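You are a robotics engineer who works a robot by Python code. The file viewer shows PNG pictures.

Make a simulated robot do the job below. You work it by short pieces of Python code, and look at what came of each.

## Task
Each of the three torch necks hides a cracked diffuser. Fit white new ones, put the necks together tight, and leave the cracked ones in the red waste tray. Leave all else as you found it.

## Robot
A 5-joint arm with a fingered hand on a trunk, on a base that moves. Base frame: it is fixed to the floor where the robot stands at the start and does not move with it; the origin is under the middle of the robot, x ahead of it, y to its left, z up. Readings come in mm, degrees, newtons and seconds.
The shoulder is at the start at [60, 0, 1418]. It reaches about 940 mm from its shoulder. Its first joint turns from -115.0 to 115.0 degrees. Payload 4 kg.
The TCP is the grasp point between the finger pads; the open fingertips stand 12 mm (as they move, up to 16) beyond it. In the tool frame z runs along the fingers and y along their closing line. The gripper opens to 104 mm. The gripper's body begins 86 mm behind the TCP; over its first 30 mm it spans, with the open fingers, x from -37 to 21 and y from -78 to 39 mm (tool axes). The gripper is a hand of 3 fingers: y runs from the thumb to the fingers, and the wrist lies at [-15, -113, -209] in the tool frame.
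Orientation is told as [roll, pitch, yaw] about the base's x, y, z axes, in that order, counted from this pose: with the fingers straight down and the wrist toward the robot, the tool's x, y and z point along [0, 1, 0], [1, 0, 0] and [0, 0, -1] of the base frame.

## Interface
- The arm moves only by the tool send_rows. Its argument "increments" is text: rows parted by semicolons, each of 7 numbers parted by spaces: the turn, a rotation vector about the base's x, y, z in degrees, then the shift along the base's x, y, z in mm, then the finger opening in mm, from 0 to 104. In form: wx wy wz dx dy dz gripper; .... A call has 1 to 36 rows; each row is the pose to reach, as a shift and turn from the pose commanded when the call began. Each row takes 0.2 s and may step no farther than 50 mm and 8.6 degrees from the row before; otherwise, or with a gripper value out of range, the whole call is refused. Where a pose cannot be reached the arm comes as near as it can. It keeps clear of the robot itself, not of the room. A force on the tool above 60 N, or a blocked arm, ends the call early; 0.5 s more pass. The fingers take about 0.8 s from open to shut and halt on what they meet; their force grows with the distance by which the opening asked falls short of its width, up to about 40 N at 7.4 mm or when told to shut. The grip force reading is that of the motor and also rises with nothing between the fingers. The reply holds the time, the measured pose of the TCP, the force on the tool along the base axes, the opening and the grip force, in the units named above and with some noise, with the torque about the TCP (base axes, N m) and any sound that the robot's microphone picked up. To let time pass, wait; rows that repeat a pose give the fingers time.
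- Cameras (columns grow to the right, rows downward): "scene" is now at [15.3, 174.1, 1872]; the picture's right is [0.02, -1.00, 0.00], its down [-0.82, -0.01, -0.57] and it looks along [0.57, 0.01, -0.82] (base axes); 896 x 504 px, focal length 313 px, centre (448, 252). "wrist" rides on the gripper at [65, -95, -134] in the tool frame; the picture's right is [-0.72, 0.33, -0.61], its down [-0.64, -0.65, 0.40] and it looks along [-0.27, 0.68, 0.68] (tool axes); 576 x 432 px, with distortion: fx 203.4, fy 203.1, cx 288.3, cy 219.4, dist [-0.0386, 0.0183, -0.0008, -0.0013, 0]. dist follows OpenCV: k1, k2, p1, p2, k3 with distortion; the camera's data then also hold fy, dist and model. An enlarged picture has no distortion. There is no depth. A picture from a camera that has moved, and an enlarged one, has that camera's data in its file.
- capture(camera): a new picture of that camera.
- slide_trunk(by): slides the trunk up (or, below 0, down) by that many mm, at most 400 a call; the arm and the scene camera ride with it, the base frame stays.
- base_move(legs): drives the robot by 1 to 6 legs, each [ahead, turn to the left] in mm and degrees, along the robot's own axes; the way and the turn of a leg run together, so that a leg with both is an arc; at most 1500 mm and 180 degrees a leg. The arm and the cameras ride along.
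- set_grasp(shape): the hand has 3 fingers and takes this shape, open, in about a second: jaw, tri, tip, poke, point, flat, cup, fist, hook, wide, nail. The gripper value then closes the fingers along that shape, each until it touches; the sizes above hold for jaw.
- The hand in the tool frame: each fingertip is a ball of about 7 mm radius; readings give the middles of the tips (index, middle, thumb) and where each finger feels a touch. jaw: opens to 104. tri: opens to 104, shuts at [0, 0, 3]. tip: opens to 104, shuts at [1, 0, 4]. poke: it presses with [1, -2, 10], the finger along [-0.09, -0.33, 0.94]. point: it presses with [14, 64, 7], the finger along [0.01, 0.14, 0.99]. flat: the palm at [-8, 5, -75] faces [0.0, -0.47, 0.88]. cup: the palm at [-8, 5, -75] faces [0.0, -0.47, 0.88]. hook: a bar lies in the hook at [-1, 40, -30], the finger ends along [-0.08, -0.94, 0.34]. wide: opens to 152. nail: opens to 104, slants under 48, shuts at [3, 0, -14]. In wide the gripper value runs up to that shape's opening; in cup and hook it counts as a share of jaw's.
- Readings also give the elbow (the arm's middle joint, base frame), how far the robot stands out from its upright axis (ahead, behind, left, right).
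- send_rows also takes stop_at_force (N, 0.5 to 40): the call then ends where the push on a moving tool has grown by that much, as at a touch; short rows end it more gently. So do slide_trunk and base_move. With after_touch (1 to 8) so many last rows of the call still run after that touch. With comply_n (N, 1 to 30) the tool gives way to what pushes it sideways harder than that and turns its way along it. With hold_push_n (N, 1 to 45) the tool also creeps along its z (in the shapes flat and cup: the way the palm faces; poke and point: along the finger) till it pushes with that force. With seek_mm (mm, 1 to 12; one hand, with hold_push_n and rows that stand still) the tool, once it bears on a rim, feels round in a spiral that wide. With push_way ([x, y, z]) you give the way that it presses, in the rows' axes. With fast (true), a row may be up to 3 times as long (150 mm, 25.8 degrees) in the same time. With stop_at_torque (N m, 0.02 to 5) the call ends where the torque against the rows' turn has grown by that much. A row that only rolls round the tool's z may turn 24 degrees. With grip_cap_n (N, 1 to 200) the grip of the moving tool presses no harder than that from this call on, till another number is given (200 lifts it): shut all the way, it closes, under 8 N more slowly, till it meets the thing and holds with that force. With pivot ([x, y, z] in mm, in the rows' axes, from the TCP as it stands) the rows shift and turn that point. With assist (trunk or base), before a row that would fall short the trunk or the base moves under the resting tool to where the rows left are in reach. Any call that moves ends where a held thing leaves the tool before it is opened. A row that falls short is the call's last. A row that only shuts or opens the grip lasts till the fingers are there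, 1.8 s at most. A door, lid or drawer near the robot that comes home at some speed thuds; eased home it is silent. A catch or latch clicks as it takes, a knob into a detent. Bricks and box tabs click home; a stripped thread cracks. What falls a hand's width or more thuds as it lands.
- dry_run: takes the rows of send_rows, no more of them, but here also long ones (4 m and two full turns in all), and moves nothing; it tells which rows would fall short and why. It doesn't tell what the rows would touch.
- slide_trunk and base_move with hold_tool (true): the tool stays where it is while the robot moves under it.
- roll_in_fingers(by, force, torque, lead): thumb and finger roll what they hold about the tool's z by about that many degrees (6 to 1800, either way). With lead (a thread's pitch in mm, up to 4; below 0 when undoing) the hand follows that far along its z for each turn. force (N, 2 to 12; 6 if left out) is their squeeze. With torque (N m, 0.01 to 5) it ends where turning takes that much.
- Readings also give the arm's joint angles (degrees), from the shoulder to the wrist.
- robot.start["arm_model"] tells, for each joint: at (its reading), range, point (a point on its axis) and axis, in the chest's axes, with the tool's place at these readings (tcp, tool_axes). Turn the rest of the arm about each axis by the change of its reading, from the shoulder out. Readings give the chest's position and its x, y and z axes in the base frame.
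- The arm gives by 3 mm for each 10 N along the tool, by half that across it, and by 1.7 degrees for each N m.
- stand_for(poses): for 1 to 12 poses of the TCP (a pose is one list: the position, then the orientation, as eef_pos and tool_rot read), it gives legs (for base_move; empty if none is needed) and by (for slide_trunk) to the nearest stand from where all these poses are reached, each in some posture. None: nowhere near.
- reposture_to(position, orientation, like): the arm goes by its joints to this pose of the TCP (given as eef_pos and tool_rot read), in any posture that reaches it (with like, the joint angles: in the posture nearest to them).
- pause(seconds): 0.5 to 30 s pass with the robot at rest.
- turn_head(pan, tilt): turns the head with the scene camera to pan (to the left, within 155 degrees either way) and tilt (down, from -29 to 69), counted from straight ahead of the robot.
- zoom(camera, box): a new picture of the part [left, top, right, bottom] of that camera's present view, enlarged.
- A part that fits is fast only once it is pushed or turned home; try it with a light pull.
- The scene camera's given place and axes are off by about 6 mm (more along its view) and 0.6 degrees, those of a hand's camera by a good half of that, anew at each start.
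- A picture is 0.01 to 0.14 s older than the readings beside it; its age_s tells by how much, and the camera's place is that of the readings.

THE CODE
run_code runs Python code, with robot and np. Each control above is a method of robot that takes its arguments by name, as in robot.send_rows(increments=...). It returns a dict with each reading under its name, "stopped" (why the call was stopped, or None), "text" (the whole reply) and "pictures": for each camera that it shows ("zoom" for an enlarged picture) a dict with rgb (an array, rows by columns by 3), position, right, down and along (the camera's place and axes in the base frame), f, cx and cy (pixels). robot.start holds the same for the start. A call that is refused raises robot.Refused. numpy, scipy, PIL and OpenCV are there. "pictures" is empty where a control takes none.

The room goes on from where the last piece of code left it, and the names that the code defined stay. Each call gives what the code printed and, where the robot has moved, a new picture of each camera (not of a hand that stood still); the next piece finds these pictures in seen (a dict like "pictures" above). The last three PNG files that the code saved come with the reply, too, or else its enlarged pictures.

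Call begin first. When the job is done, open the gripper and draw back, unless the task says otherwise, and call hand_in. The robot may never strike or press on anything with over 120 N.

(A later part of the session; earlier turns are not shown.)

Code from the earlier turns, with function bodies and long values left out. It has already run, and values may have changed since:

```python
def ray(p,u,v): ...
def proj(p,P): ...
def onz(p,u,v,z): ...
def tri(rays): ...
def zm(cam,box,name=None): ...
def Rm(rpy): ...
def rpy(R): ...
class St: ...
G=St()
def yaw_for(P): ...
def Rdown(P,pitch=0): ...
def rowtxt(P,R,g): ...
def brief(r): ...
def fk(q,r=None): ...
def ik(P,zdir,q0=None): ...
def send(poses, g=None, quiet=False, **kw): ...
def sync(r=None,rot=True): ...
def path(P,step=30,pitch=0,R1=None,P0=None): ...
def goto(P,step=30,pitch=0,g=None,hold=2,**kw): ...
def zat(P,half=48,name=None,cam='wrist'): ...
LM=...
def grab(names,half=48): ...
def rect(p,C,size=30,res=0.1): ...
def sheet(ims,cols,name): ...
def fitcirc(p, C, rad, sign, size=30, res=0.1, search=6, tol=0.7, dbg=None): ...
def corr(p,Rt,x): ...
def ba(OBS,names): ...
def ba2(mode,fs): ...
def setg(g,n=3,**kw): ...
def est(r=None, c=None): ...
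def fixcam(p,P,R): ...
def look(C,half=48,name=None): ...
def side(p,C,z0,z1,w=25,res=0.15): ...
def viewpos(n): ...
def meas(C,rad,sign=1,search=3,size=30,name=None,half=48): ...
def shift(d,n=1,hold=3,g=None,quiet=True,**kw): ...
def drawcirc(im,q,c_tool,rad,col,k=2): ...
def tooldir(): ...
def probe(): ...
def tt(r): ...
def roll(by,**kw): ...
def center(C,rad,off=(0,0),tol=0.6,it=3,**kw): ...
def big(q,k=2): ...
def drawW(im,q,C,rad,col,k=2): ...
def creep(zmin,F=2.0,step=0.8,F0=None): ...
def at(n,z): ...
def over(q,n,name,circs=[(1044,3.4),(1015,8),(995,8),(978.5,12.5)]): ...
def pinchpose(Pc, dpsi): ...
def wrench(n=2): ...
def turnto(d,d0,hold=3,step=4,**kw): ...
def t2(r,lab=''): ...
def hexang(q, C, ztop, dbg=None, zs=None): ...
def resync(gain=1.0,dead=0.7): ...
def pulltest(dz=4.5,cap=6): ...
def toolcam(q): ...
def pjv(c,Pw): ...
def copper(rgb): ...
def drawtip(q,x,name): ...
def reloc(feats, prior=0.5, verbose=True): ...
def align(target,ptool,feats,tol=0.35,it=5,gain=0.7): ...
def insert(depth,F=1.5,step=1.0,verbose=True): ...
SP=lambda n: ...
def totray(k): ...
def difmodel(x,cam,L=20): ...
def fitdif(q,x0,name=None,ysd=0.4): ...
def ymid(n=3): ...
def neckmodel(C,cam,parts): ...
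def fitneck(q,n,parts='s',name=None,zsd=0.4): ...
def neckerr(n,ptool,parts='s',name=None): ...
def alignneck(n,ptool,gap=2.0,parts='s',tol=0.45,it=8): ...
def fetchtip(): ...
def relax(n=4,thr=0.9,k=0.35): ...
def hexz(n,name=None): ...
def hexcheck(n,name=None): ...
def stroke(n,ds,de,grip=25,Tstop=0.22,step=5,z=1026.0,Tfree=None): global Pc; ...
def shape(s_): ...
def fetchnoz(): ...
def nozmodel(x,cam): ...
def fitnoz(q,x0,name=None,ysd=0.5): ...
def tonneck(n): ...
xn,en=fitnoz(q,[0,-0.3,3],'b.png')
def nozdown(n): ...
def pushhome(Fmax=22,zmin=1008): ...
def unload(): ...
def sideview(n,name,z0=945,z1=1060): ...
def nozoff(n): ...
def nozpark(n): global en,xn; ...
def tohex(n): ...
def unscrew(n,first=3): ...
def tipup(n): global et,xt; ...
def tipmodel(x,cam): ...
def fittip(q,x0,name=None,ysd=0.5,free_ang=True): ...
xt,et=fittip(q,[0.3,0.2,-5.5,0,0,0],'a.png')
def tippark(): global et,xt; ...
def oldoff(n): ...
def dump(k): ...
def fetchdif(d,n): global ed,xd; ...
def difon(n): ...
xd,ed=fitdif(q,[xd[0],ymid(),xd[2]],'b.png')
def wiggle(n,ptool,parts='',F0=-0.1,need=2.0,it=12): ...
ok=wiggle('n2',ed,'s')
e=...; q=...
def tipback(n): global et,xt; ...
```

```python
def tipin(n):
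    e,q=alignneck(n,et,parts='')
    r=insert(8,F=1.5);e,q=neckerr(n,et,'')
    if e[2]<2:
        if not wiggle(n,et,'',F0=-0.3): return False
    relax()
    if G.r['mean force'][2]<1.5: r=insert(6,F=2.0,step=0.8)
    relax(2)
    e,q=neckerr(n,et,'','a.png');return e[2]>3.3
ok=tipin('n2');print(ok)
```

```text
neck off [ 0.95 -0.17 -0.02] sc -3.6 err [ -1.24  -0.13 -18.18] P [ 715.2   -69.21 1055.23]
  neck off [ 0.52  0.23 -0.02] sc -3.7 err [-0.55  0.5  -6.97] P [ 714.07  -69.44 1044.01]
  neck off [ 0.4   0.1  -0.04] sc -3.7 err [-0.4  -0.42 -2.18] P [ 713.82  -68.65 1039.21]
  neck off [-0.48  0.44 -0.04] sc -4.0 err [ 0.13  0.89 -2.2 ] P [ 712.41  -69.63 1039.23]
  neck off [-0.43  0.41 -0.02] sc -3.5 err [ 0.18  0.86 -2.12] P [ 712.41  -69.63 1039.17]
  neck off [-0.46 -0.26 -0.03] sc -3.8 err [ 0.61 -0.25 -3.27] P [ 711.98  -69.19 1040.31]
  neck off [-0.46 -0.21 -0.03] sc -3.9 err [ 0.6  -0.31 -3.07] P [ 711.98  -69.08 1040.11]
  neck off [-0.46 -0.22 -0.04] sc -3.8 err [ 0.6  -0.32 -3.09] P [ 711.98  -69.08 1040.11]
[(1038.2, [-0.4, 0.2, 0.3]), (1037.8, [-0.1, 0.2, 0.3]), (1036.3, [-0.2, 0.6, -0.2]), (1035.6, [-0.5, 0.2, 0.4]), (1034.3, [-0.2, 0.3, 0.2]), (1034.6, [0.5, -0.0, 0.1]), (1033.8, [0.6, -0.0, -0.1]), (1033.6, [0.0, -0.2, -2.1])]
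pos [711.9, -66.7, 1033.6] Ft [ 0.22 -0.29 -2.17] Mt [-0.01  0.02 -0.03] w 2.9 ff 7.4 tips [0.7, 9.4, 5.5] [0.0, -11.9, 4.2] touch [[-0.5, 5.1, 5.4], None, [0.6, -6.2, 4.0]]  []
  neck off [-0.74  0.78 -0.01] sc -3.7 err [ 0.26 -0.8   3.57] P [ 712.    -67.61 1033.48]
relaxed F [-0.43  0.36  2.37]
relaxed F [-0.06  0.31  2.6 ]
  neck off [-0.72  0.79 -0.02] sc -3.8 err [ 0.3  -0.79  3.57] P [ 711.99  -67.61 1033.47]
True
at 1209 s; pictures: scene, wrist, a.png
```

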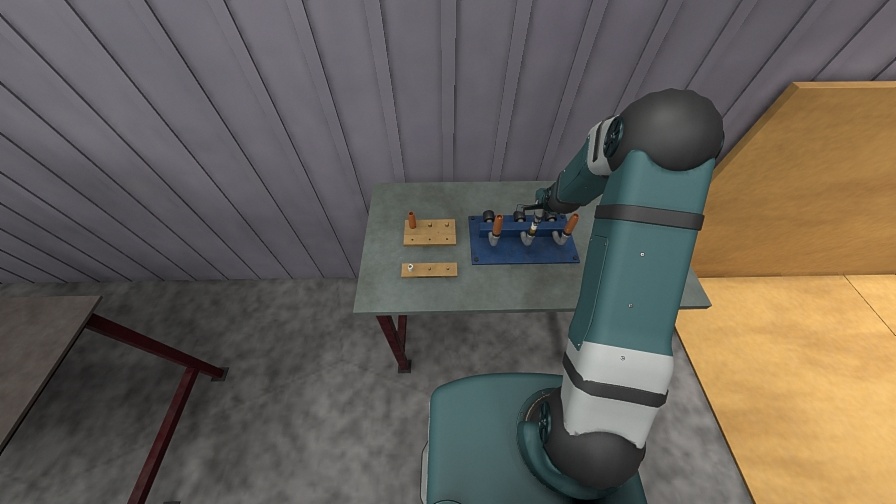

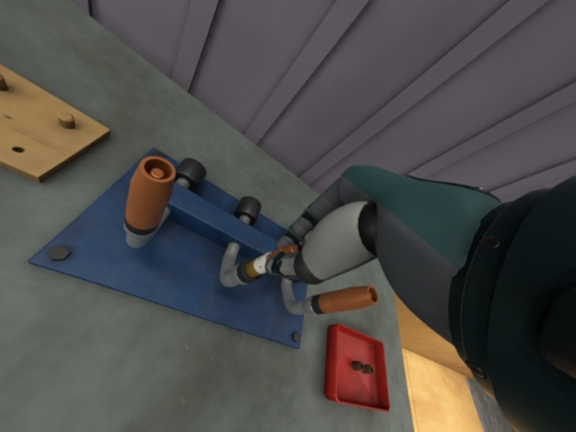

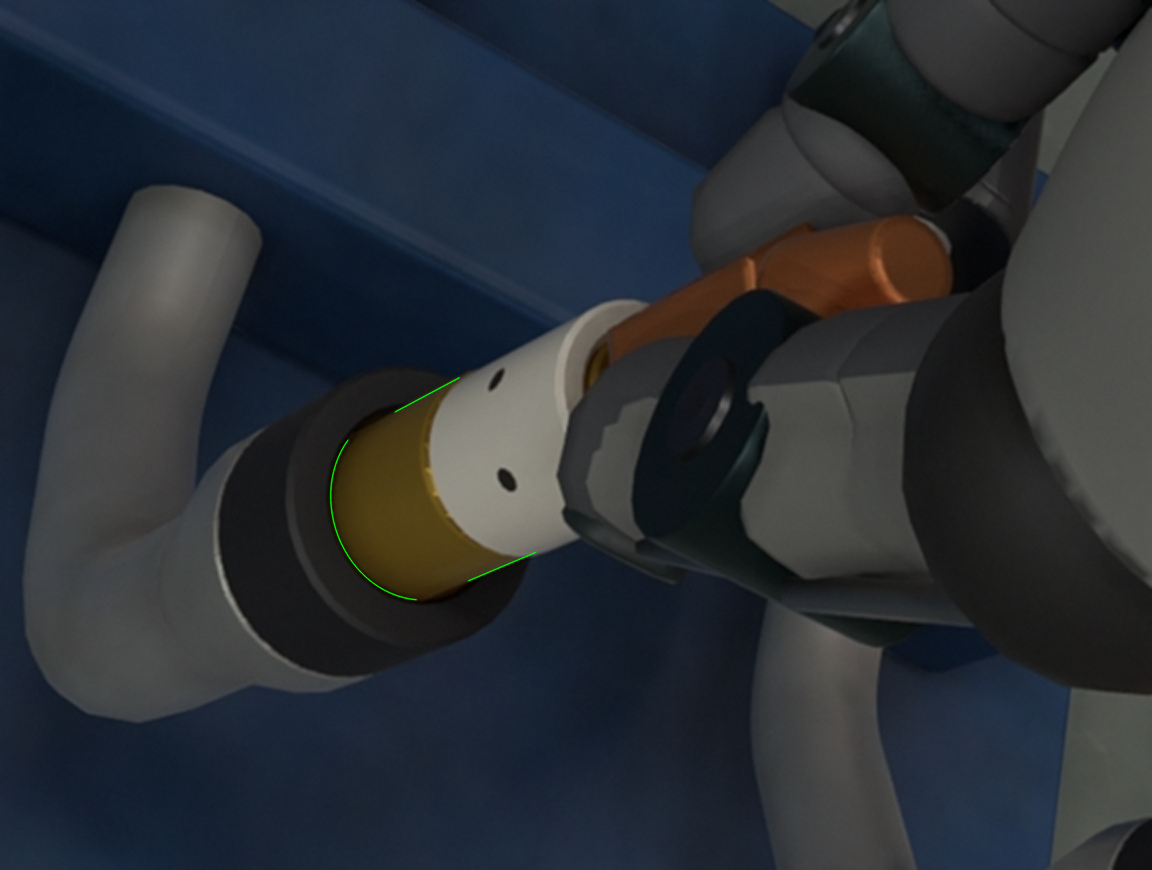

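```python
def screwin(n):
    r=roll(180,force=6);tot=r['fingers rolled']
    if r['stopped']: return False
    r=setg(22,quiet=True);e,q=neckerr(n,[0.2,-0.5,0],'');r=shift([e[0]*.6,e[1]*.6,1030-q['P'][2]],n=2)
    F=pulltest(3.0);shift([0,0,-3.0],n=2);setg(16,quiet=True)
    if F>-1.5: return False
    for i in range(5):
        r=roll(300,force=6);tot+=r['fingers rolled'];print('tot',tot)
        if r['stopped']: break
    r=setg(26,quiet=True);hexcheck(n,'a.png');return True
print(screwin('n2'))
```

```text
t 1219.6 pos [712.5, -69.2, 1031.1] rot [-0.1, -0.2, 10.5] F [-0.4, 0.9, 0.0] M [-0.02, -0.04, 0.0] w 10.7 ff 0.1  
   > fingers rolled: 183.0
   > strokes: 5
  neck off [-0.21  0.17 -0.05] sc -3.7 err [  0.53  -0.74 -15.99] P [ 712.63  -68.59 1030.95]
pull dF -5.2 dz 0.4  7.5
t 1246.2 pos [712.5, -68.9, 1030.5] rot [-0.1, -0.1, 10.5] F [-0.8, 0.3, -0.8] M [0.0, 0.03, -0.03] w 11.4 ff 0.1  
   > mean force: [0.73, -0.31, 0.33]
   > fingers rolled: 304.0
   > strokes: 8
tot 487.0
t 1264.8 pos [713.4, -70.0, 1030.7] rot [-0.1, -0.1, 10.5] F [0.3, 0.7, -0.1] M [0.01, -0.04, -0.02] w 7.8 ff 0.0  
   > mean force: [-0.75, -0.08, 0.27]
   > fingers rolled: 298.0
   > strokes: 8
tot 785.0
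t 1281.6 pos [713.5, -70.2, 1030.8] rot [-0.1, -0.2, 10.5] F [0.8, -0.1, 0.4] M [0.02, 0.0, 0.03] w 14.2 ff 0.1 STOP it turns too hard, or the strokes slip, at about 0.08 N m
   > mean force: [-0.46, -0.23, 0.02]
   > fingers rolled: 279.0
   > strokes: 7
   > stopped: it turns too hard, or the strokes slip, at about 0.08 N m
tot 1064.0
hex [   0.05   43.     -1.2     0.2  1032.8 ]
True
at 1283 s; pictures: scene, wrist, a.png
```

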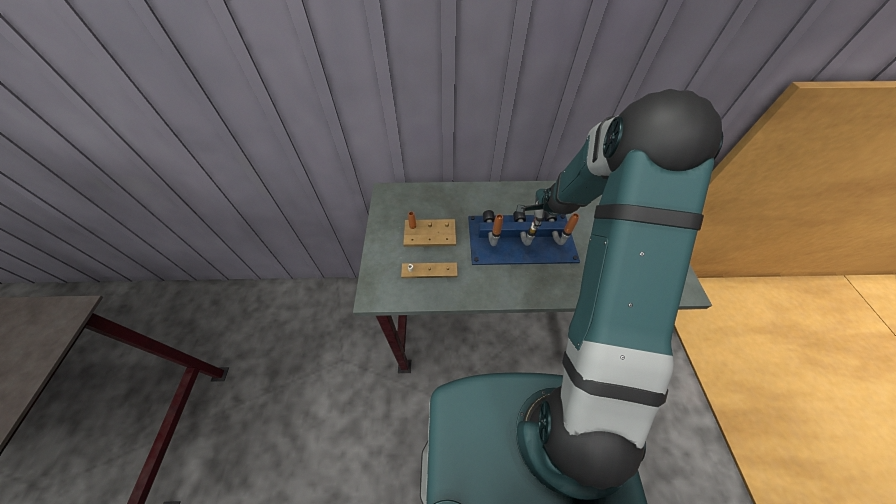

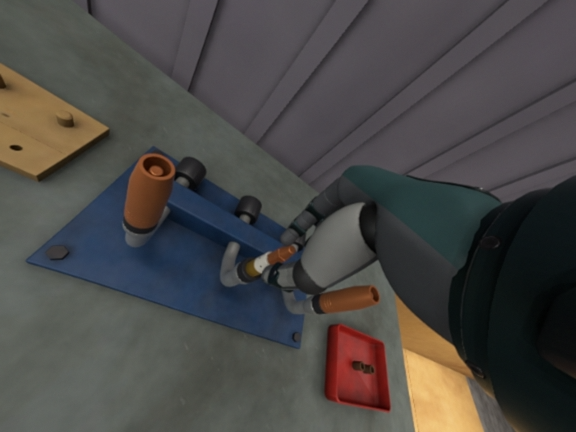

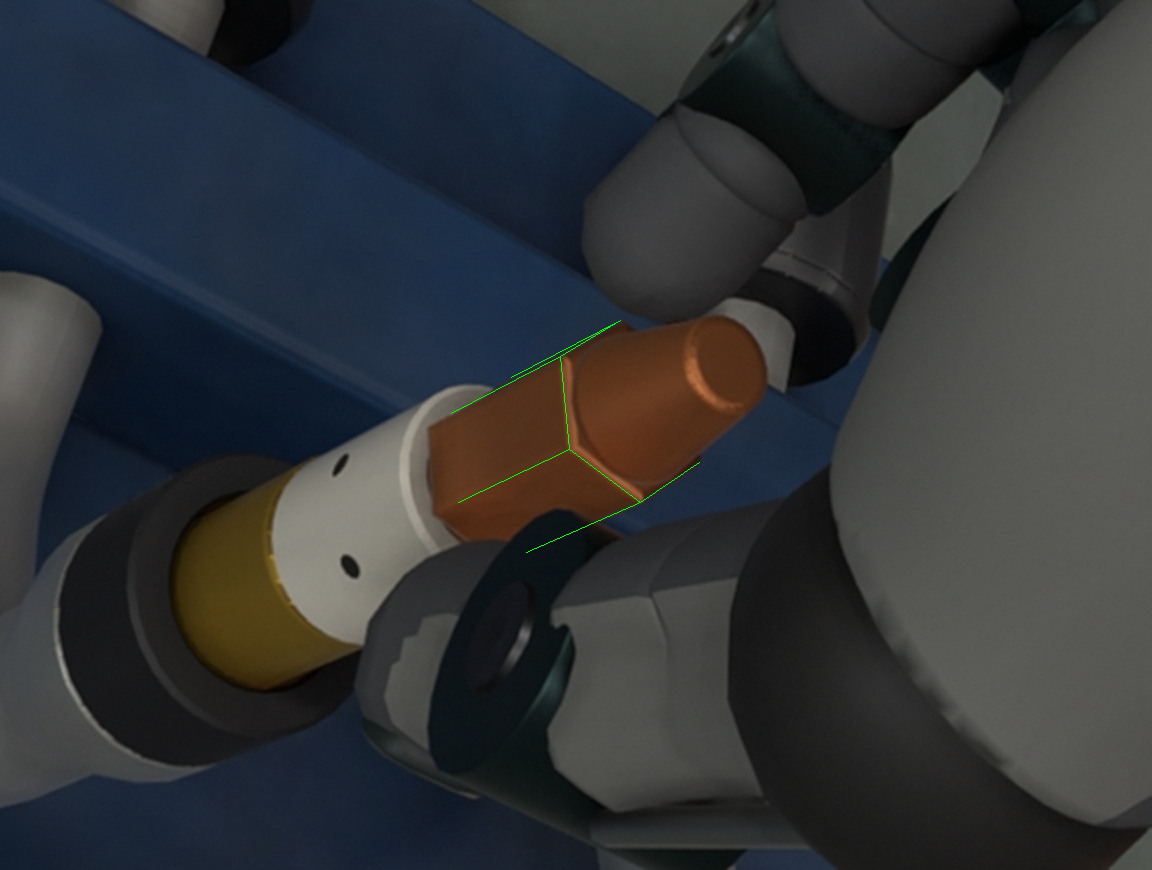

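```python
print(stroke('n2',5,-37,grip=26,Tstop=0.22,step=6))
h=hexcheck('n2','a.png')
ds=(h+30-yaw_for(LM['n2'])+15)%60-15;print('next start',ds)
```

```text
resync err [ 1.05 -0.18  0.63] rot [-0.03 -0.1   0.23]
corr [-0.87  0.5   0.4 ] -3.8
corr [ 1.81 -0.21 -1.35] -3.8
corr [-0.17  0.1  -0.67] -3.7
grip pos [714.1, -70.9, 1030.1] rot [-3.3, -0.1, 15.1] F [-0.71, -1.02, 0.01] M [-0.02, -0.01, -0.04] w 4.4 ff 26.1 tips [0.0, 8.9, 4.5] [0.2, -10.6, 3.7] t [[1.4, 4.9, 4.0], None, [0.2, -7.0, 3.4]]  
  d -1 Mz -0.020 F [-0.77 -0.15 -0.03] w 4.2 tips [0.0, 8.9, 4.5] [-1.0, -12.0, 2.4] 
  d -7 Mz 0.063 F [-1.39 -0.84  0.2 ] w 4.2 tips [0.0, 8.9, 4.5] [-1.0, -12.0, 2.4] 
  d -13 Mz 0.087 F [-0.9  -1.25 -0.12] w 4.4 tips [0.0, 8.9, 4.5] [-1.0, -12.0, 2.4] 
  d -19 Mz 0.080 F [-0.89 -0.87  0.13] w 4.1 tips [0.0, 8.9, 4.5] [-0.2, -11.5, 2.5] 
  d -25 Mz 0.110 F [-1.36  0.1  -0.06] w 3.9 tips [0.0, 8.9, 4.5] [-0.2, -11.5, 2.5] 
  d -31 Mz 0.117 F [-0.3  -1.62  0.15] w 3.9 tips [0.0, 8.9, 4.5] [-0.2, -11.5, 2.5] 
  d -37 Mz 0.133 F [-1.89 -0.16  0.04] w 3.9 tips [0.0, 8.9, 4.5] [-0.2, -11.5, 2.5] 
0.13333333333333333
hex [   0.05   16.     -1.2     0.8  1032.8 ]
next start 35.69144314153283
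at 1310 s; pictures: scene, wrist, a.png
```

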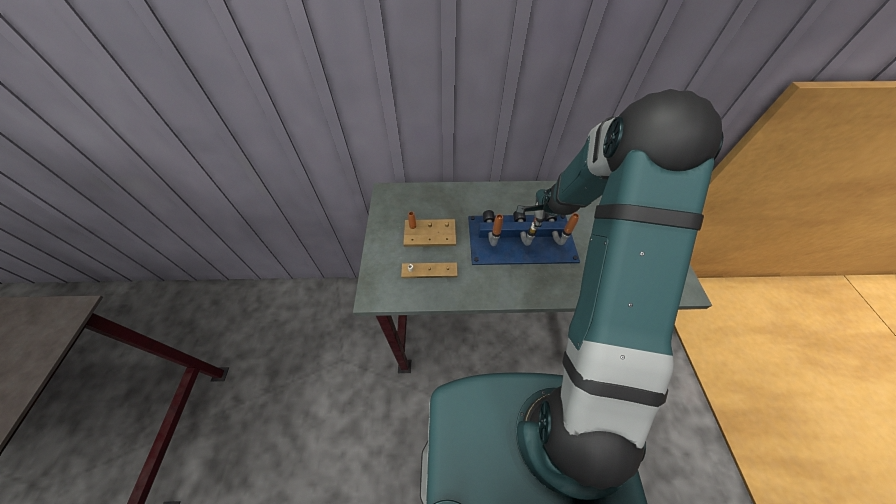

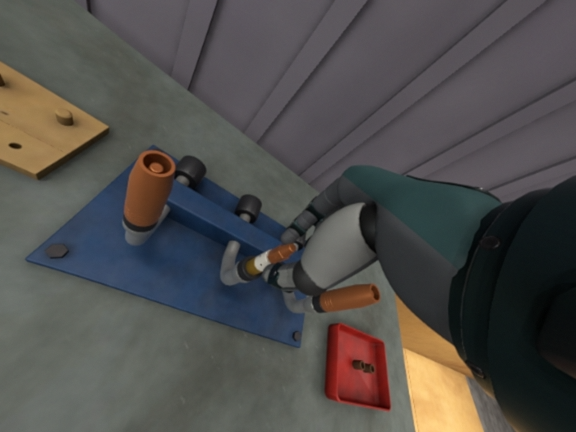

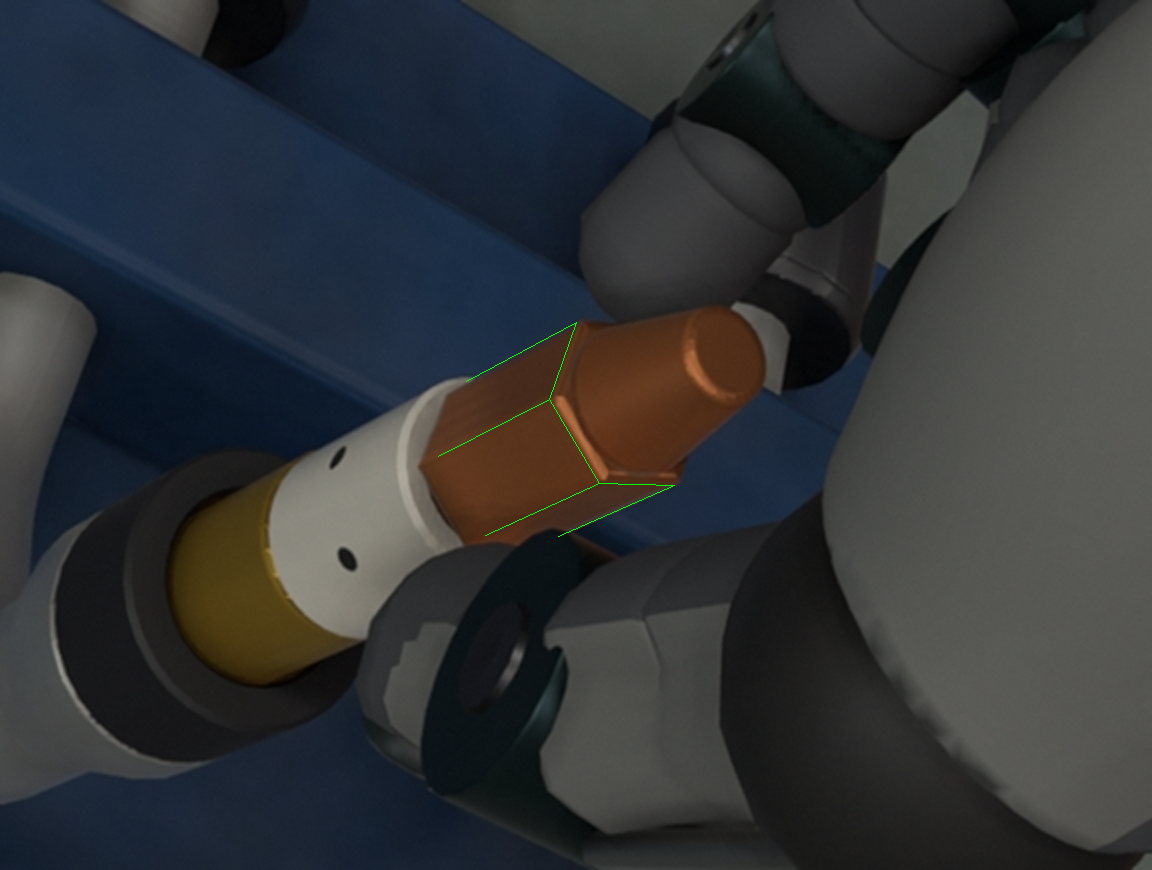

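```python
print(stroke('n2',36,-24,grip=29,Tstop=0.215,step=5))
h=hexcheck('n2','a.png')
ds=(h+30-yaw_for(LM['n2'])+15)%60-15;print('next start',ds)
```

```text
resync err [ 0.18 -0.73 -0.57] rot [-0.09 -0.1   0.09]
corr [-1.26 -0.03  1.39] -3.5
corr [ 1.21  0.42 -1.47] -4.0
corr [ 1.04  0.43 -0.14] -3.9
grip pos [711.9, -66.2, 1028.4] rot [-29.4, -0.2, 46.4] F [1.18, 0.41, 0.35] M [0.03, 0.01, 0.02] w 5.4 ff 29.2 tips [0.9, 7.8, 3.5] [0.3, -11.3, 1.7] t [[0.8, 5.0, 4.1], None, [-0.5, -7.1, 2.8]]  
  d 31 Mz 0.047 F [ 0.79  1.23 -1.39] w 5.0 tips [1.7, 8.0, 4.4] [-0.6, -12.7, 1.8] 
  d 26 Mz 0.103 F [-0.14 -0.11 -1.48] w 4.9 tips [0.9, 8.4, 3.7] [-0.6, -12.7, 1.8] 
  d 21 Mz 0.140 F [-0.59  0.58 -3.26] w 4.6 tips [0.9, 8.4, 3.7] [-0.6, -12.7, 1.8] 
  d 16 Mz 0.147 F [-1.47  1.48 -3.8 ] w 4.3 tips [0.9, 8.4, 3.7] [-0.2, -11.8, 2.0] 
  d 11 Mz 0.143 F [-1.16  0.45 -1.32] w 4.3 tips [0.9, 8.4, 3.7] [-0.2, -11.8, 2.0] 
  d 6 Mz 0.187 F [-0.79 -0.26 -1.58] w 4.3 tips [0.9, 8.4, 3.7] [-0.2, -11.8, 2.0] 
  d 1 Mz 0.177 F [-1.06 -0.97 -1.57] w 4.3 tips [0.9, 8.4, 3.7] [-0.2, -11.8, 2.0] 
  d -4 Mz 0.163 F [-1.73 -1.18 -1.74] w 4.3 tips [0.9, 8.4, 3.7] [-0.2, -11.8, 2.0] 
  d -9 Mz 0.207 F [-2.21 -1.2  -1.84] w 4.3 tips [0.9, 8.4, 3.7] [-0.2, -11.8, 2.0] 
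SLIP -14 [10.65, 4.25, -4.26] [[2.2, -0.8, 2.2], [-9.5, -1.8, -59.4], [12.5, 12.0, -7.0]]
0.20666666666666667
hex [   0.04   50.     -1.      0.4  1032.8 ]
next start 9.69144314153283
at 1346 s; pictures: scene, wrist, a.png
```

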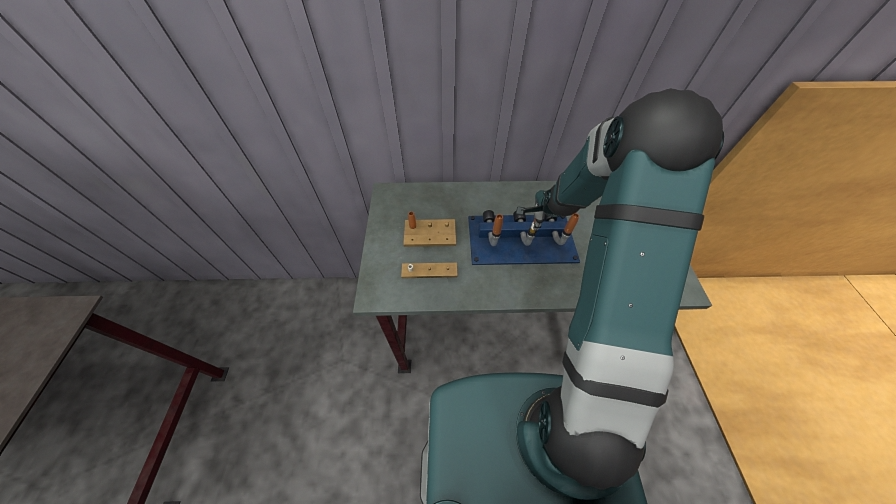

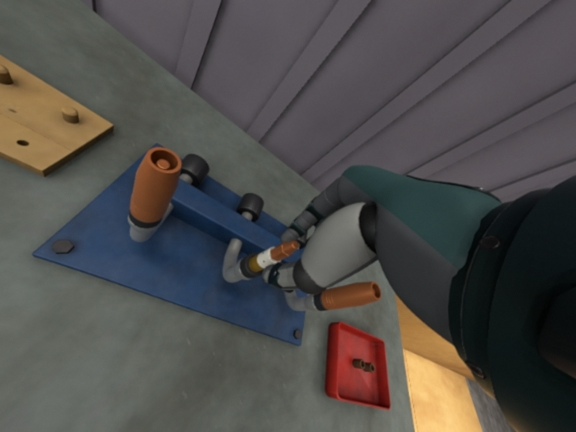

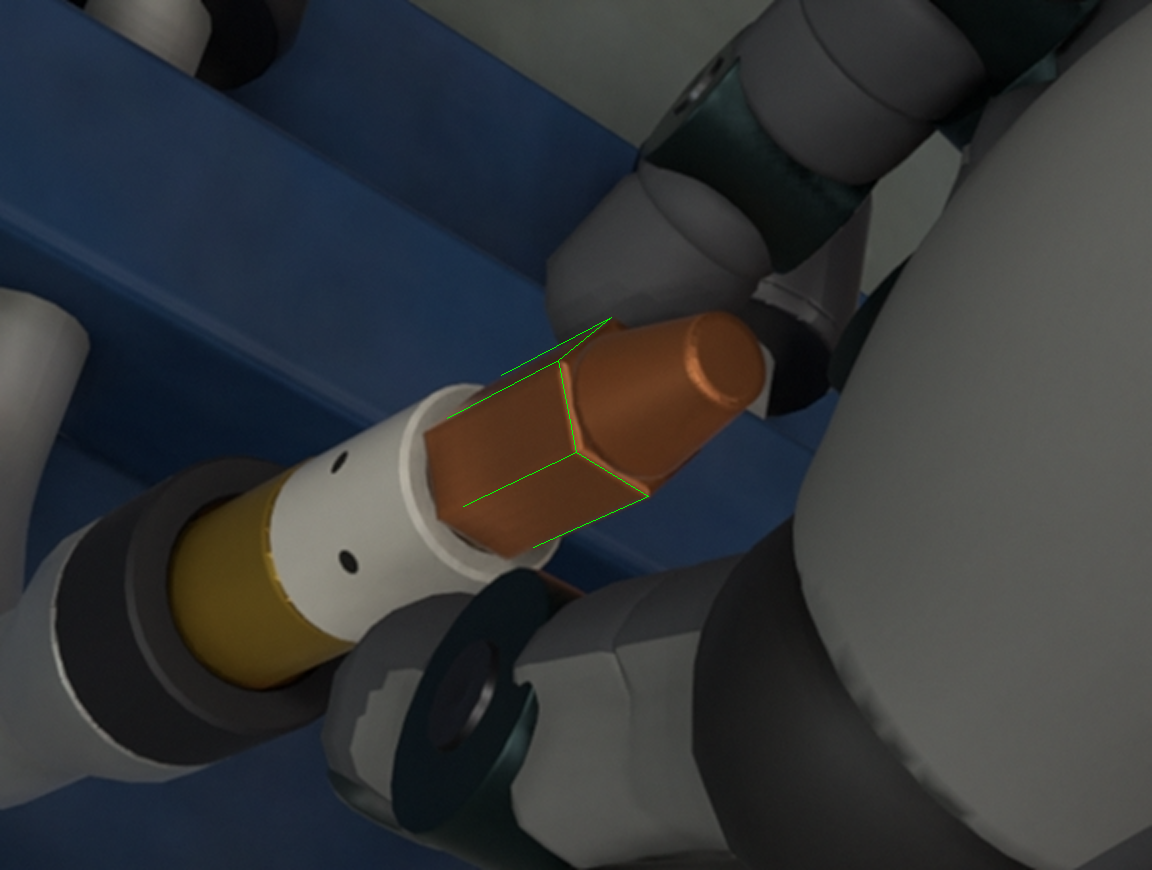

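```python
print(stroke('n2',10,-26,grip=28,Tstop=0.175,step=4))
h=hexcheck('n2','a.png')
```

```text
resync err [-4.2  -1.01 -0.62] rot [-0.36  0.09  0.5 ]
corr [0.11 0.1  1.04] -3.6
grip pos [712.6, -68.4, 1028.1] rot [-7.2, 0.0, 20.6] F [-1.26, -0.99, -0.09] M [0.0, -0.05, 0.0] w 5.8 ff 28.1 tips [1.5, 10.8, 3.9] [0.4, -9.8, 3.1] t [[1.3, 6.1, 4.0], None, [-0.8, -6.1, 2.2]]  
  d 6 Mz -0.003 F [-2.2  -2.45  0.23] w 5.6 tips [0.8, 9.0, 4.1] [-0.9, -9.3, 2.7] 
  d 2 Mz 0.000 F [-2.6  -0.99  0.1 ] w 5.5 tips [0.8, 9.0, 4.1] [-0.7, -9.3, 3.5] 
  d -2 Mz 0.070 F [-1.96 -1.67 -1.51] w 5.4 tips [0.8, 9.0, 4.1] [-1.3, -10.9, 3.3] 
  d -6 Mz 0.130 F [-1.57 -0.85 -2.94] w 5.2 tips [0.8, 9.0, 4.1] [-3.1, -10.0, 2.9] 
  d -10 Mz 0.160 F [-2.74 -1.88 -1.09] w 5.4 tips [0.8, 9.0, 4.1] [-2.4, -11.3, 2.8] 
  d -14 Mz 0.197 F [-2.44 -2.09 -0.61] w 4.8 tips [0.8, 9.0, 4.1] [-0.3, -11.1, 3.0] 
0.19666666666666668
hex [   0.05   47.     -0.8     1.   1032.8 ]
at 1368 s; pictures: scene, wrist, a.png
```

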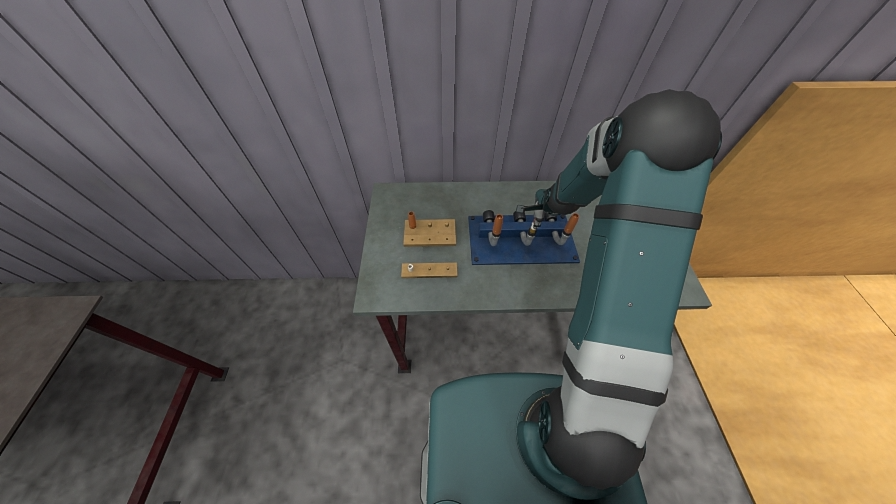

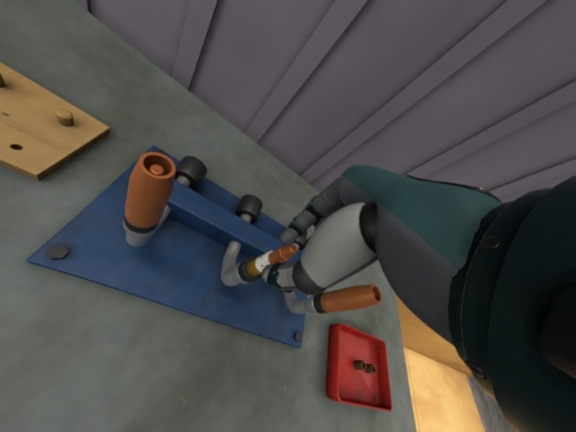

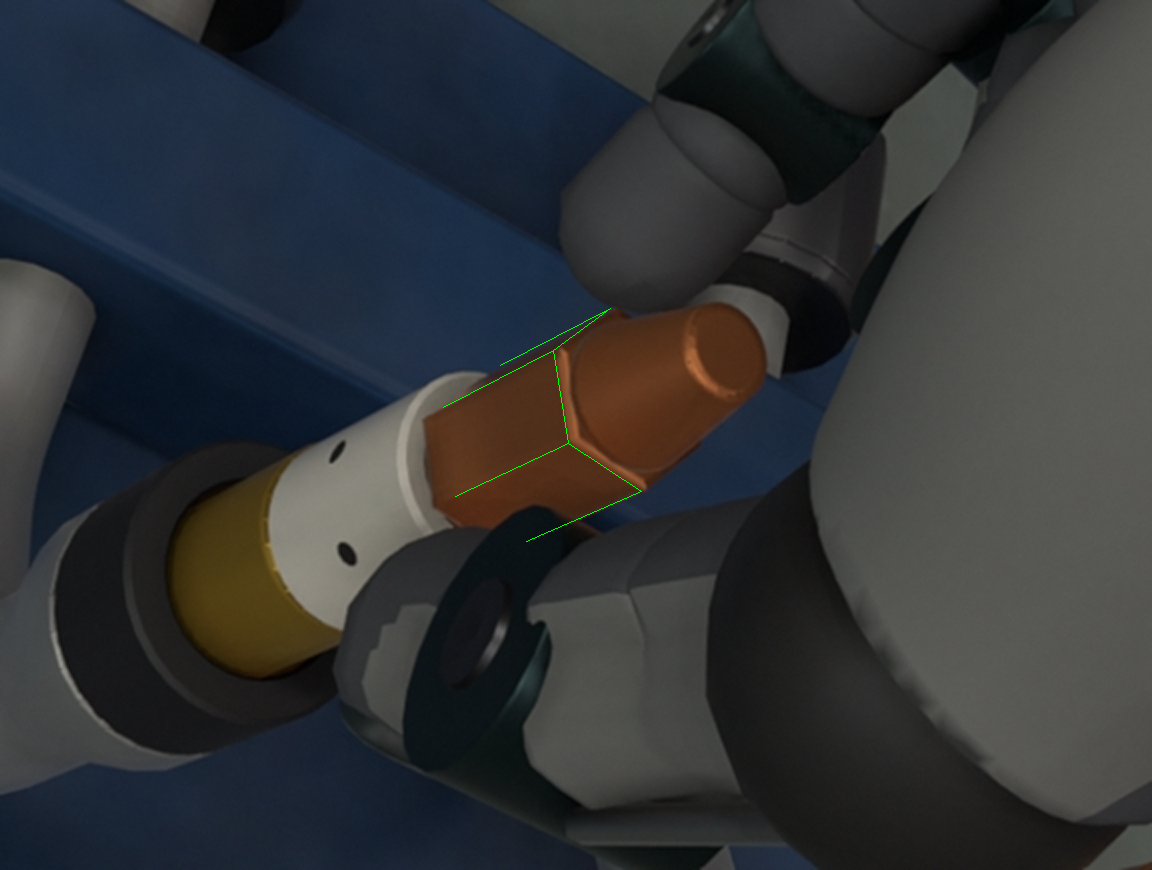

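```python
def nozback(n):
    global xn,en
    r=shift([0,0,1095-G.P[2]],n=5,g=30);shape('tri');fetchnoz()
    r=tonneck(n);tt(r)
    q=look(G.P-[0,0,10],56);xn,en=fitnoz(q,[0,-0.3,3],'b.png')
    r=nozdown(n);q=look(G.P-[0,0,15],56,'a.png')
nozback('n2')
```

```text
meas [679.54 328.6  933.4 ] r 7.40 n 59 tool [ 0.64 -0.26 11.  ] P [680.18 328.35 944.4 ] rpy [-0.11  0.2  43.52]
meas [678.74 328.43 933.4 ] r 7.36 n 60 tool [ 0.57 -0.06 10.04] P [679.18 328.09 943.44] rpy [-0.12  0.18 43.51]
meas [678.73 328.42 933.4 ] r 7.37 n 58 tool [ 0.57 -0.06 10.04] P [679.17 328.09 943.44] rpy [-0.12  0.18 43.51]
pos [678.3, 328.6, 901.9] Ft [ 0.04  0.27 -0.15] Mt [-0.01  0.    0.  ] w 44.2 ff 0.1 tips [9.5, 29.6, 3.9] [-0.3, -31.0, 3.3] touch None  []
pos [678.4, 328.7, 901.8] Ft [-0.09  0.53 -0.02] Mt [-0.01  0.01  0.03] w 16.5 ff 7.1 tips [8.7, 14.2, 4.2] [0.2, -15.8, 3.2] touch [[6.2, 9.5, 3.6], [-8.5, 11.8, 4.0], [0.1, -9.8, 2.9]]  []
pos [678.7, 327.3, 939.1] Ft [ 0.5  -0.14  1.13] Mt [0.01 0.02 0.03] w 14.7 ff 10.9 tips [8.7, 14.2, 4.2] [-0.4, -15.2, 2.9] touch [[5.8, 9.5, 3.8], [-7.9, 12.3, 3.5], [-0.6, -10.0, 3.1]]  []
pos [714.1, -69.0, 1094.5] Ft [-0.15 -0.08  1.26] Mt [ 0.01  0.01 -0.02] w 14.7 ff 11.1 tips [8.7, 12.1, 3.5] [0.3, -15.9, 3.3] touch [[5.6, 9.1, 4.1], [-8.2, 11.6, 3.9], [-0.2, -10.0, 3.6]]  []
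noz [-1.47 -0.25  0.89 -1.09 -0.07] score -7.2 bottom [-1.51  0.45 37.48] top [ -1.43  -0.86 -31.1 ]
  neck off [-0.44  0.13  0.01] sc -3.7 err [ -1.65   1.2  -41.61] P [ 713.51  -68.96 1094.1 ]
pos [712.2, -67.9, 1074.3] Ft [-0.03  0.38  1.59] Mt [-0.01 -0.01 -0.02] w 14.7 ff 11.6 tips [8.7, 12.1, 3.5] [0.3, -15.9, 3.3] touch [[6.5, 9.5, 3.3], [-8.3, 11.9, 3.8], [-0.1, -10.0, 2.7]]  []
  neck off [-0.49  0.54 -0.01] sc -3.3 err [ -0.5    0.15 -21.28] P [ 712.33  -67.54 1073.76]
pos [712.6, -66.3, 1054.6] Ft [ 0.05 -0.48  1.03] Mt [ 0.02 -0.01  0.  ] w 14.7 ff 11.0 tips [8.7, 12.1, 3.5] [0.3, -15.9, 3.3] touch [[5.3, 8.6, 4.0], [-7.6, 11.6, 4.1], [0.1, -10.5, 2.9]]  []
  neck off [-0.18  1.04 -0.03] sc -3.8 err [-0.52 -0.26 -2.51] P [ 712.65  -66.65 1054.97]
[(1053.4, [0.0, 0.1, 0.2]), (1051.4, [-0.0, 0.0, -0.1]), (1049.3, [-0.2, -0.1, 0.1]), (1047.8, [-0.1, 0.2, 0.1]), (1044.6, [-0.4, -0.1, -0.1]), (1043.7, [0.1, -0.3, 0.0]), (1041.1, [0.6, -0.8, -0.2]), (1039.9, [0.3, -0.5, -0.2]), (1037.8, [0.3, -0.5, 0.2]), (1036.2, [-0.4, -0.1, 0.1]), (1034.5, [0.3, -0.2, -0.4]), (1032.6, [-0.2, 0.2, -0.0]), (1030.2, [-0.0, -1.6, -0.5]), (1028.6, [0.1, -0.5, -2.0]), (1028.2, [1.2, -1.2, -4.5])]
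pos [713.2, -67.7, 1028.2] Ft [ 1.2  -1.32 -3.39] Mt [ 0.05  0.01 -0.  ] w 14.8 ff 10.5 tips [8.7, 13.2, 4.3] [0.3, -15.9, 3.3] touch [[6.6, 9.0, 4.5], [-7.9, 11.9, 2.4], [0.0, -11.2, 2.6]]  []
bottom z 989.8573025357865
at 1415 s; pictures: scene, wrist, c.png, b.png, a.png
```

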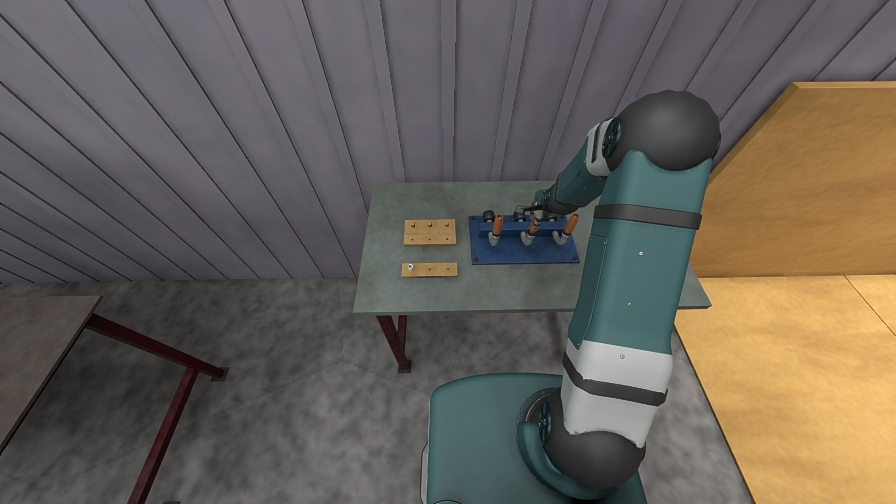

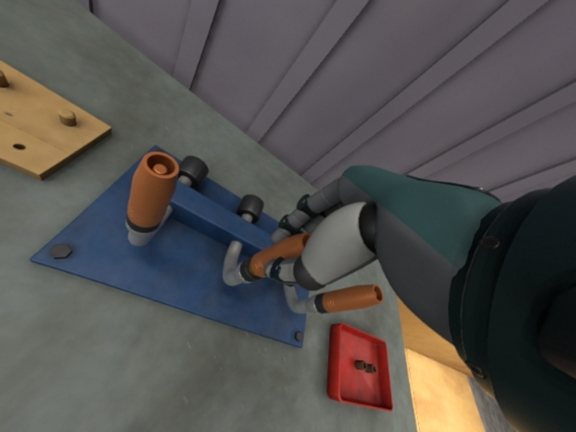

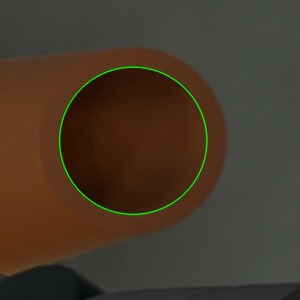

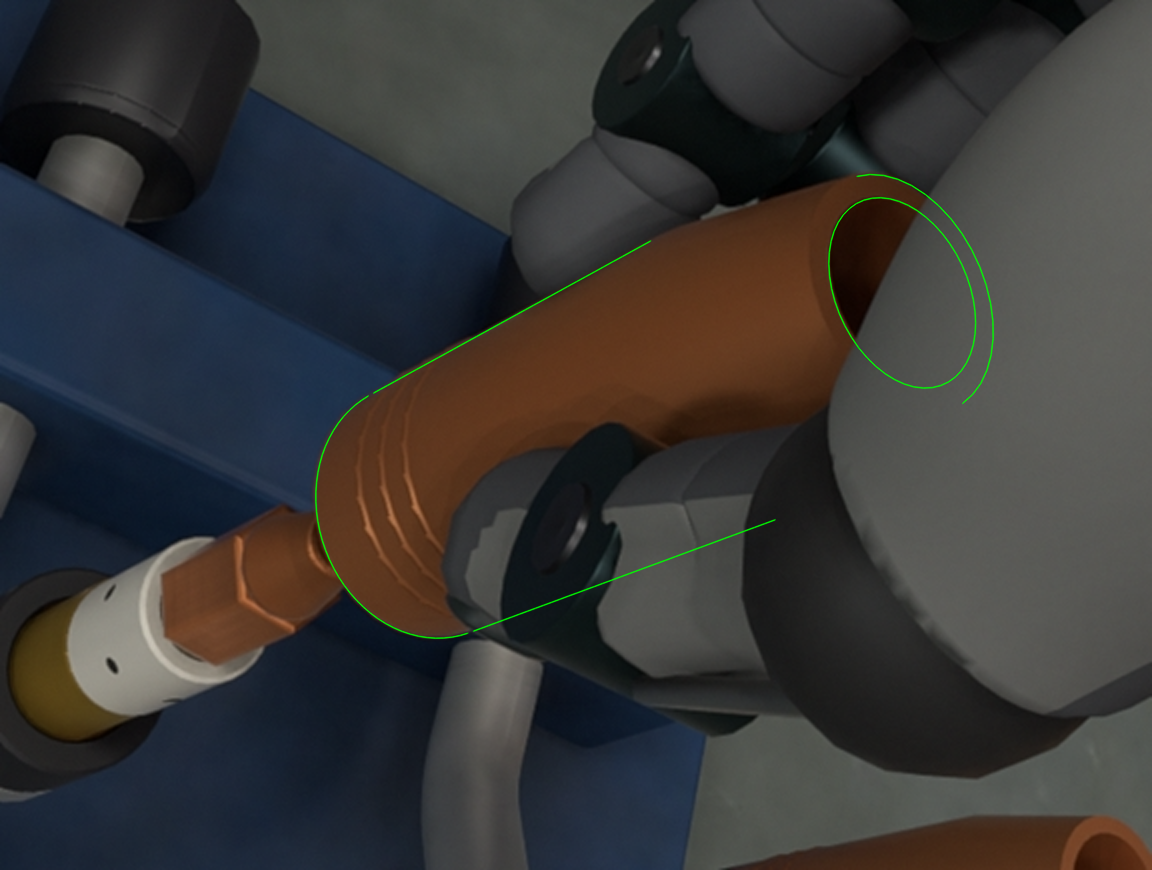

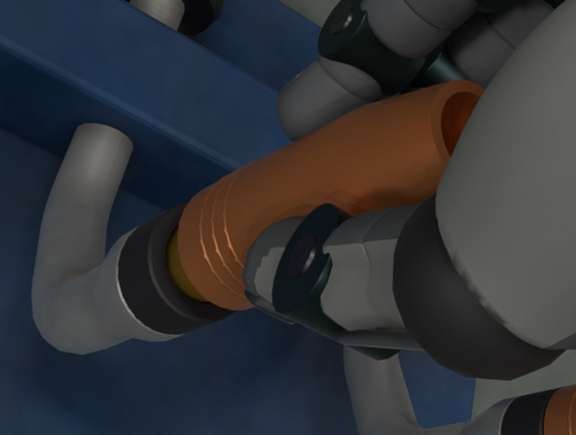

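```python
relax(3,1.0);r=setg(0,n=3,grip_cap_n=22,quiet=True);tt(r)
r=pushhome(Fmax=19,zmin=1003)
q=look(G.P-[0,0,5],56,'a.png')
```

```text
relaxed F [-0.14  0.45  2.48]
pos [712.8, -67.3, 1027.9] Ft [ 0.82 -0.82 -2.44] Mt [ 0.01 -0.01 -0.02] w 14.2 ff 22.0 tips [8.9, 12.6, 3.6] [-0.4, -14.7, 3.7] touch [[6.3, 9.1, 4.7], [-8.2, 12.4, 3.2], [0.4, -9.8, 2.9]]  []
1024.6 [712.4, -66.5, 1026.8] [-0.46, 0.27, 4.22] 13.9 [-0.4, -14.7, 3.7] 
1023.1 [712.4, -66.4, 1026.7] [-0.66, 0.47, 4.55] 13.8 [-0.4, -14.7, 3.7] 
1021.6 [711.8, -67.1, 1025.1] [-0.46, 0.64, 3.25] 13.6 [-0.4, -14.7, 3.7] 
1020.1 [710.2, -67.2, 1023.7] [-0.64, 2.22, 5.13] 13.6 [-0.4, -14.7, 3.7] 
1018.6 [711.4, -67.1, 1022.1] [-1.81, 2.49, 7.84] 13.6 [-0.4, -14.7, 3.7] 
1017.1 [712.1, -67.3, 1022.2] [-1.57, 1.24, 9.84] 13.6 [-1.2, -14.7, 3.5] 
1015.6 [712.2, -67.4, 1021.8] [-2.76, 2.1, 11.59] 13.6 [-0.1, -15.4, 2.9] 
1014.1 [712.0, -66.8, 1022.1] [-1.92, 3.27, 12.81] 13.6 [-0.1, -15.4, 2.9] 
1012.6 [711.5, -68.1, 1021.4] [-2.92, 3.02, 15.02] 13.6 [-0.1, -15.4, 2.9] 
1011.1 [712.4, -66.6, 1018.2] [-2.82, 3.31, 13.06] 13.6 [-0.1, -15.4, 2.9] snap
1009.6 [711.2, -67.2, 1017.0] [-2.81, 2.97, 12.59] 13.8 [-1.3, -15.0, 3.6] 
1008.1 [711.3, -67.1, 1016.7] [-2.92, 2.98, 14.25] 13.9 [-1.3, -15.0, 3.6] 
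1006.6 [711.7, -66.4, 1016.6] [-3.27, 2.31, 17.74] 14.6 [0.0, -15.3, 2.8] 
1005.1 [712.8, -66.5, 1014.7] [-4.36, 2.04, 19.61] 15.2 [0.0, -15.3, 2.8]
at 1431 s; pictures: scene, wrist, a.png
```

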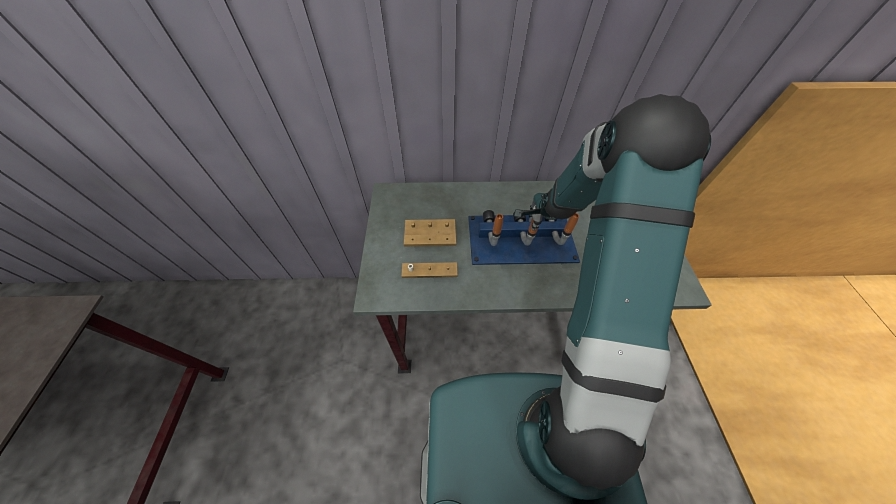

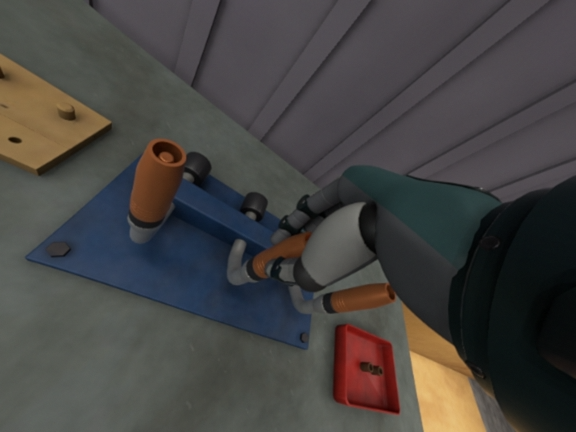

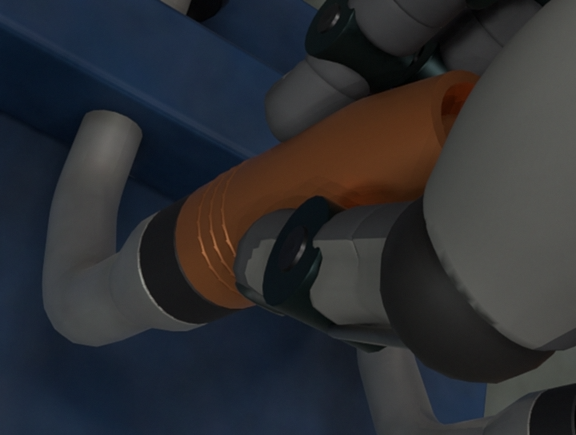

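```python
unload()
nozoff('n3')
```

```text
pos [711.6, -65.4, 1015.7] Ft [ 2.33  1.52 -0.46] Mt [-0.01  0.02 -0.01] w 13.9 ff 22.0 tips [9.4, 12.1, 3.4] [0.2, -14.9, 2.9] touch [[5.9, 8.0, 4.3], [-8.9, 11.6, 3.4], [0.5, -11.0, 3.3]]  []
pos [710.8, -67.2, 1015.0] Ft [ 0.01  0.15 -0.  ] Mt [0.02 0.01 0.01] w 44.5 ff 0.0 tips [7.6, 30.7, 3.4] [-0.5, -31.1, 3.0] touch None  []
resync err [ 0.87 -0.71 -0.16] rot [-0.12  0.28 -0.01]
meas [ 753.58 -171.91 1047.3 ] r 7.47 n 72 tool [-1.25 -0.13  9.41] P [ 753.76 -170.66 1056.71] rpy [0.02 0.28 0.03]
meas [ 754.11 -171.24 1047.3 ] r 7.47 n 72 tool [0.02 0.4  9.32] P [ 753.76 -171.25 1056.62] rpy [-0.04  0.31 -0.04]
pos [750.9, -171.6, 1017.2] Ft [-0.16  0.04  0.25] Mt [ 0.    0.04 -0.  ] w 47.1 ff 0.0 tips [7.7, 31.3, 4.2] [0.2, -32.2, 2.9] touch None  []
pos [751.3, -171.4, 1016.9] Ft [-0.01  0.4  -0.01] Mt [-0.03  0.02 -0.02] w 19.7 ff 7.3 tips [9.0, 17.6, 4.3] [-0.7, -15.3, 2.4] touch [[5.4, 13.2, 2.7], [-4.5, 13.8, 3.8], [-0.1, -9.2, 2.6]]  []
relaxed F [ 0.4  -0.15  0.04]
pos [751.2, -170.5, 1015.2] Ft [ 0.05 -0.1  -0.23] Mt [-0.02  0.01 -0.06] w 18.8 ff 21.9 tips [9.3, 16.4, 2.6] [0.1, -14.6, 2.1] touch [[5.8, 13.1, 3.2], [-5.9, 13.0, 5.0], [0.8, -8.6, 2.3]]  []
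1016.9 [751.5, -170.6, 1015.5] [-1.43, 1.39, -2.57] 17.7 [0.1, -14.6, 2.1] 
1018.4 [751.5, -170.6, 1015.7] [-1.62, 0.05, -3.35] 17.6 [0.1, -14.6, 2.1] 
1019.9 [752.5, -170.9, 1017.3] [-1.36, 0.58, -7.45] 17.3 [0.1, -14.6, 2.1] 
1021.4 [752.7, -170.9, 1017.8] [-1.44, 0.04, -10.76] 16.7 [0.1, -14.6, 2.1] 
1022.9 [753.2, -171.4, 1018.1] [-2.44, -1.01, -12.65] 16.2 [0.1, -14.6, 2.1] 
1024.4 [752.3, -171.8, 1018.4] [-2.81, -0.1, -13.95] 16.0 [0.1, -14.6, 2.1] 
1025.9 [752.7, -171.2, 1026.6] [-1.12, -0.29, -3.09] 16.9 [0.1, -14.6, 2.1] pop
pos [752.3, -171.1, 1026.5] Ft [-0.13  0.4  -0.57] Mt [-0.04 -0.01 -0.03] w 17.4 ff 8.7 tips [8.6, 15.8, 3.6] [-0.3, -15.3, 3.1] touch [[5.2, 13.3, 4.0], [-6.3, 13.8, 4.1], [0.6, -8.9, 3.0]]  []
at 1461 s; pictures: scene, wrist, c.png, a.png
```

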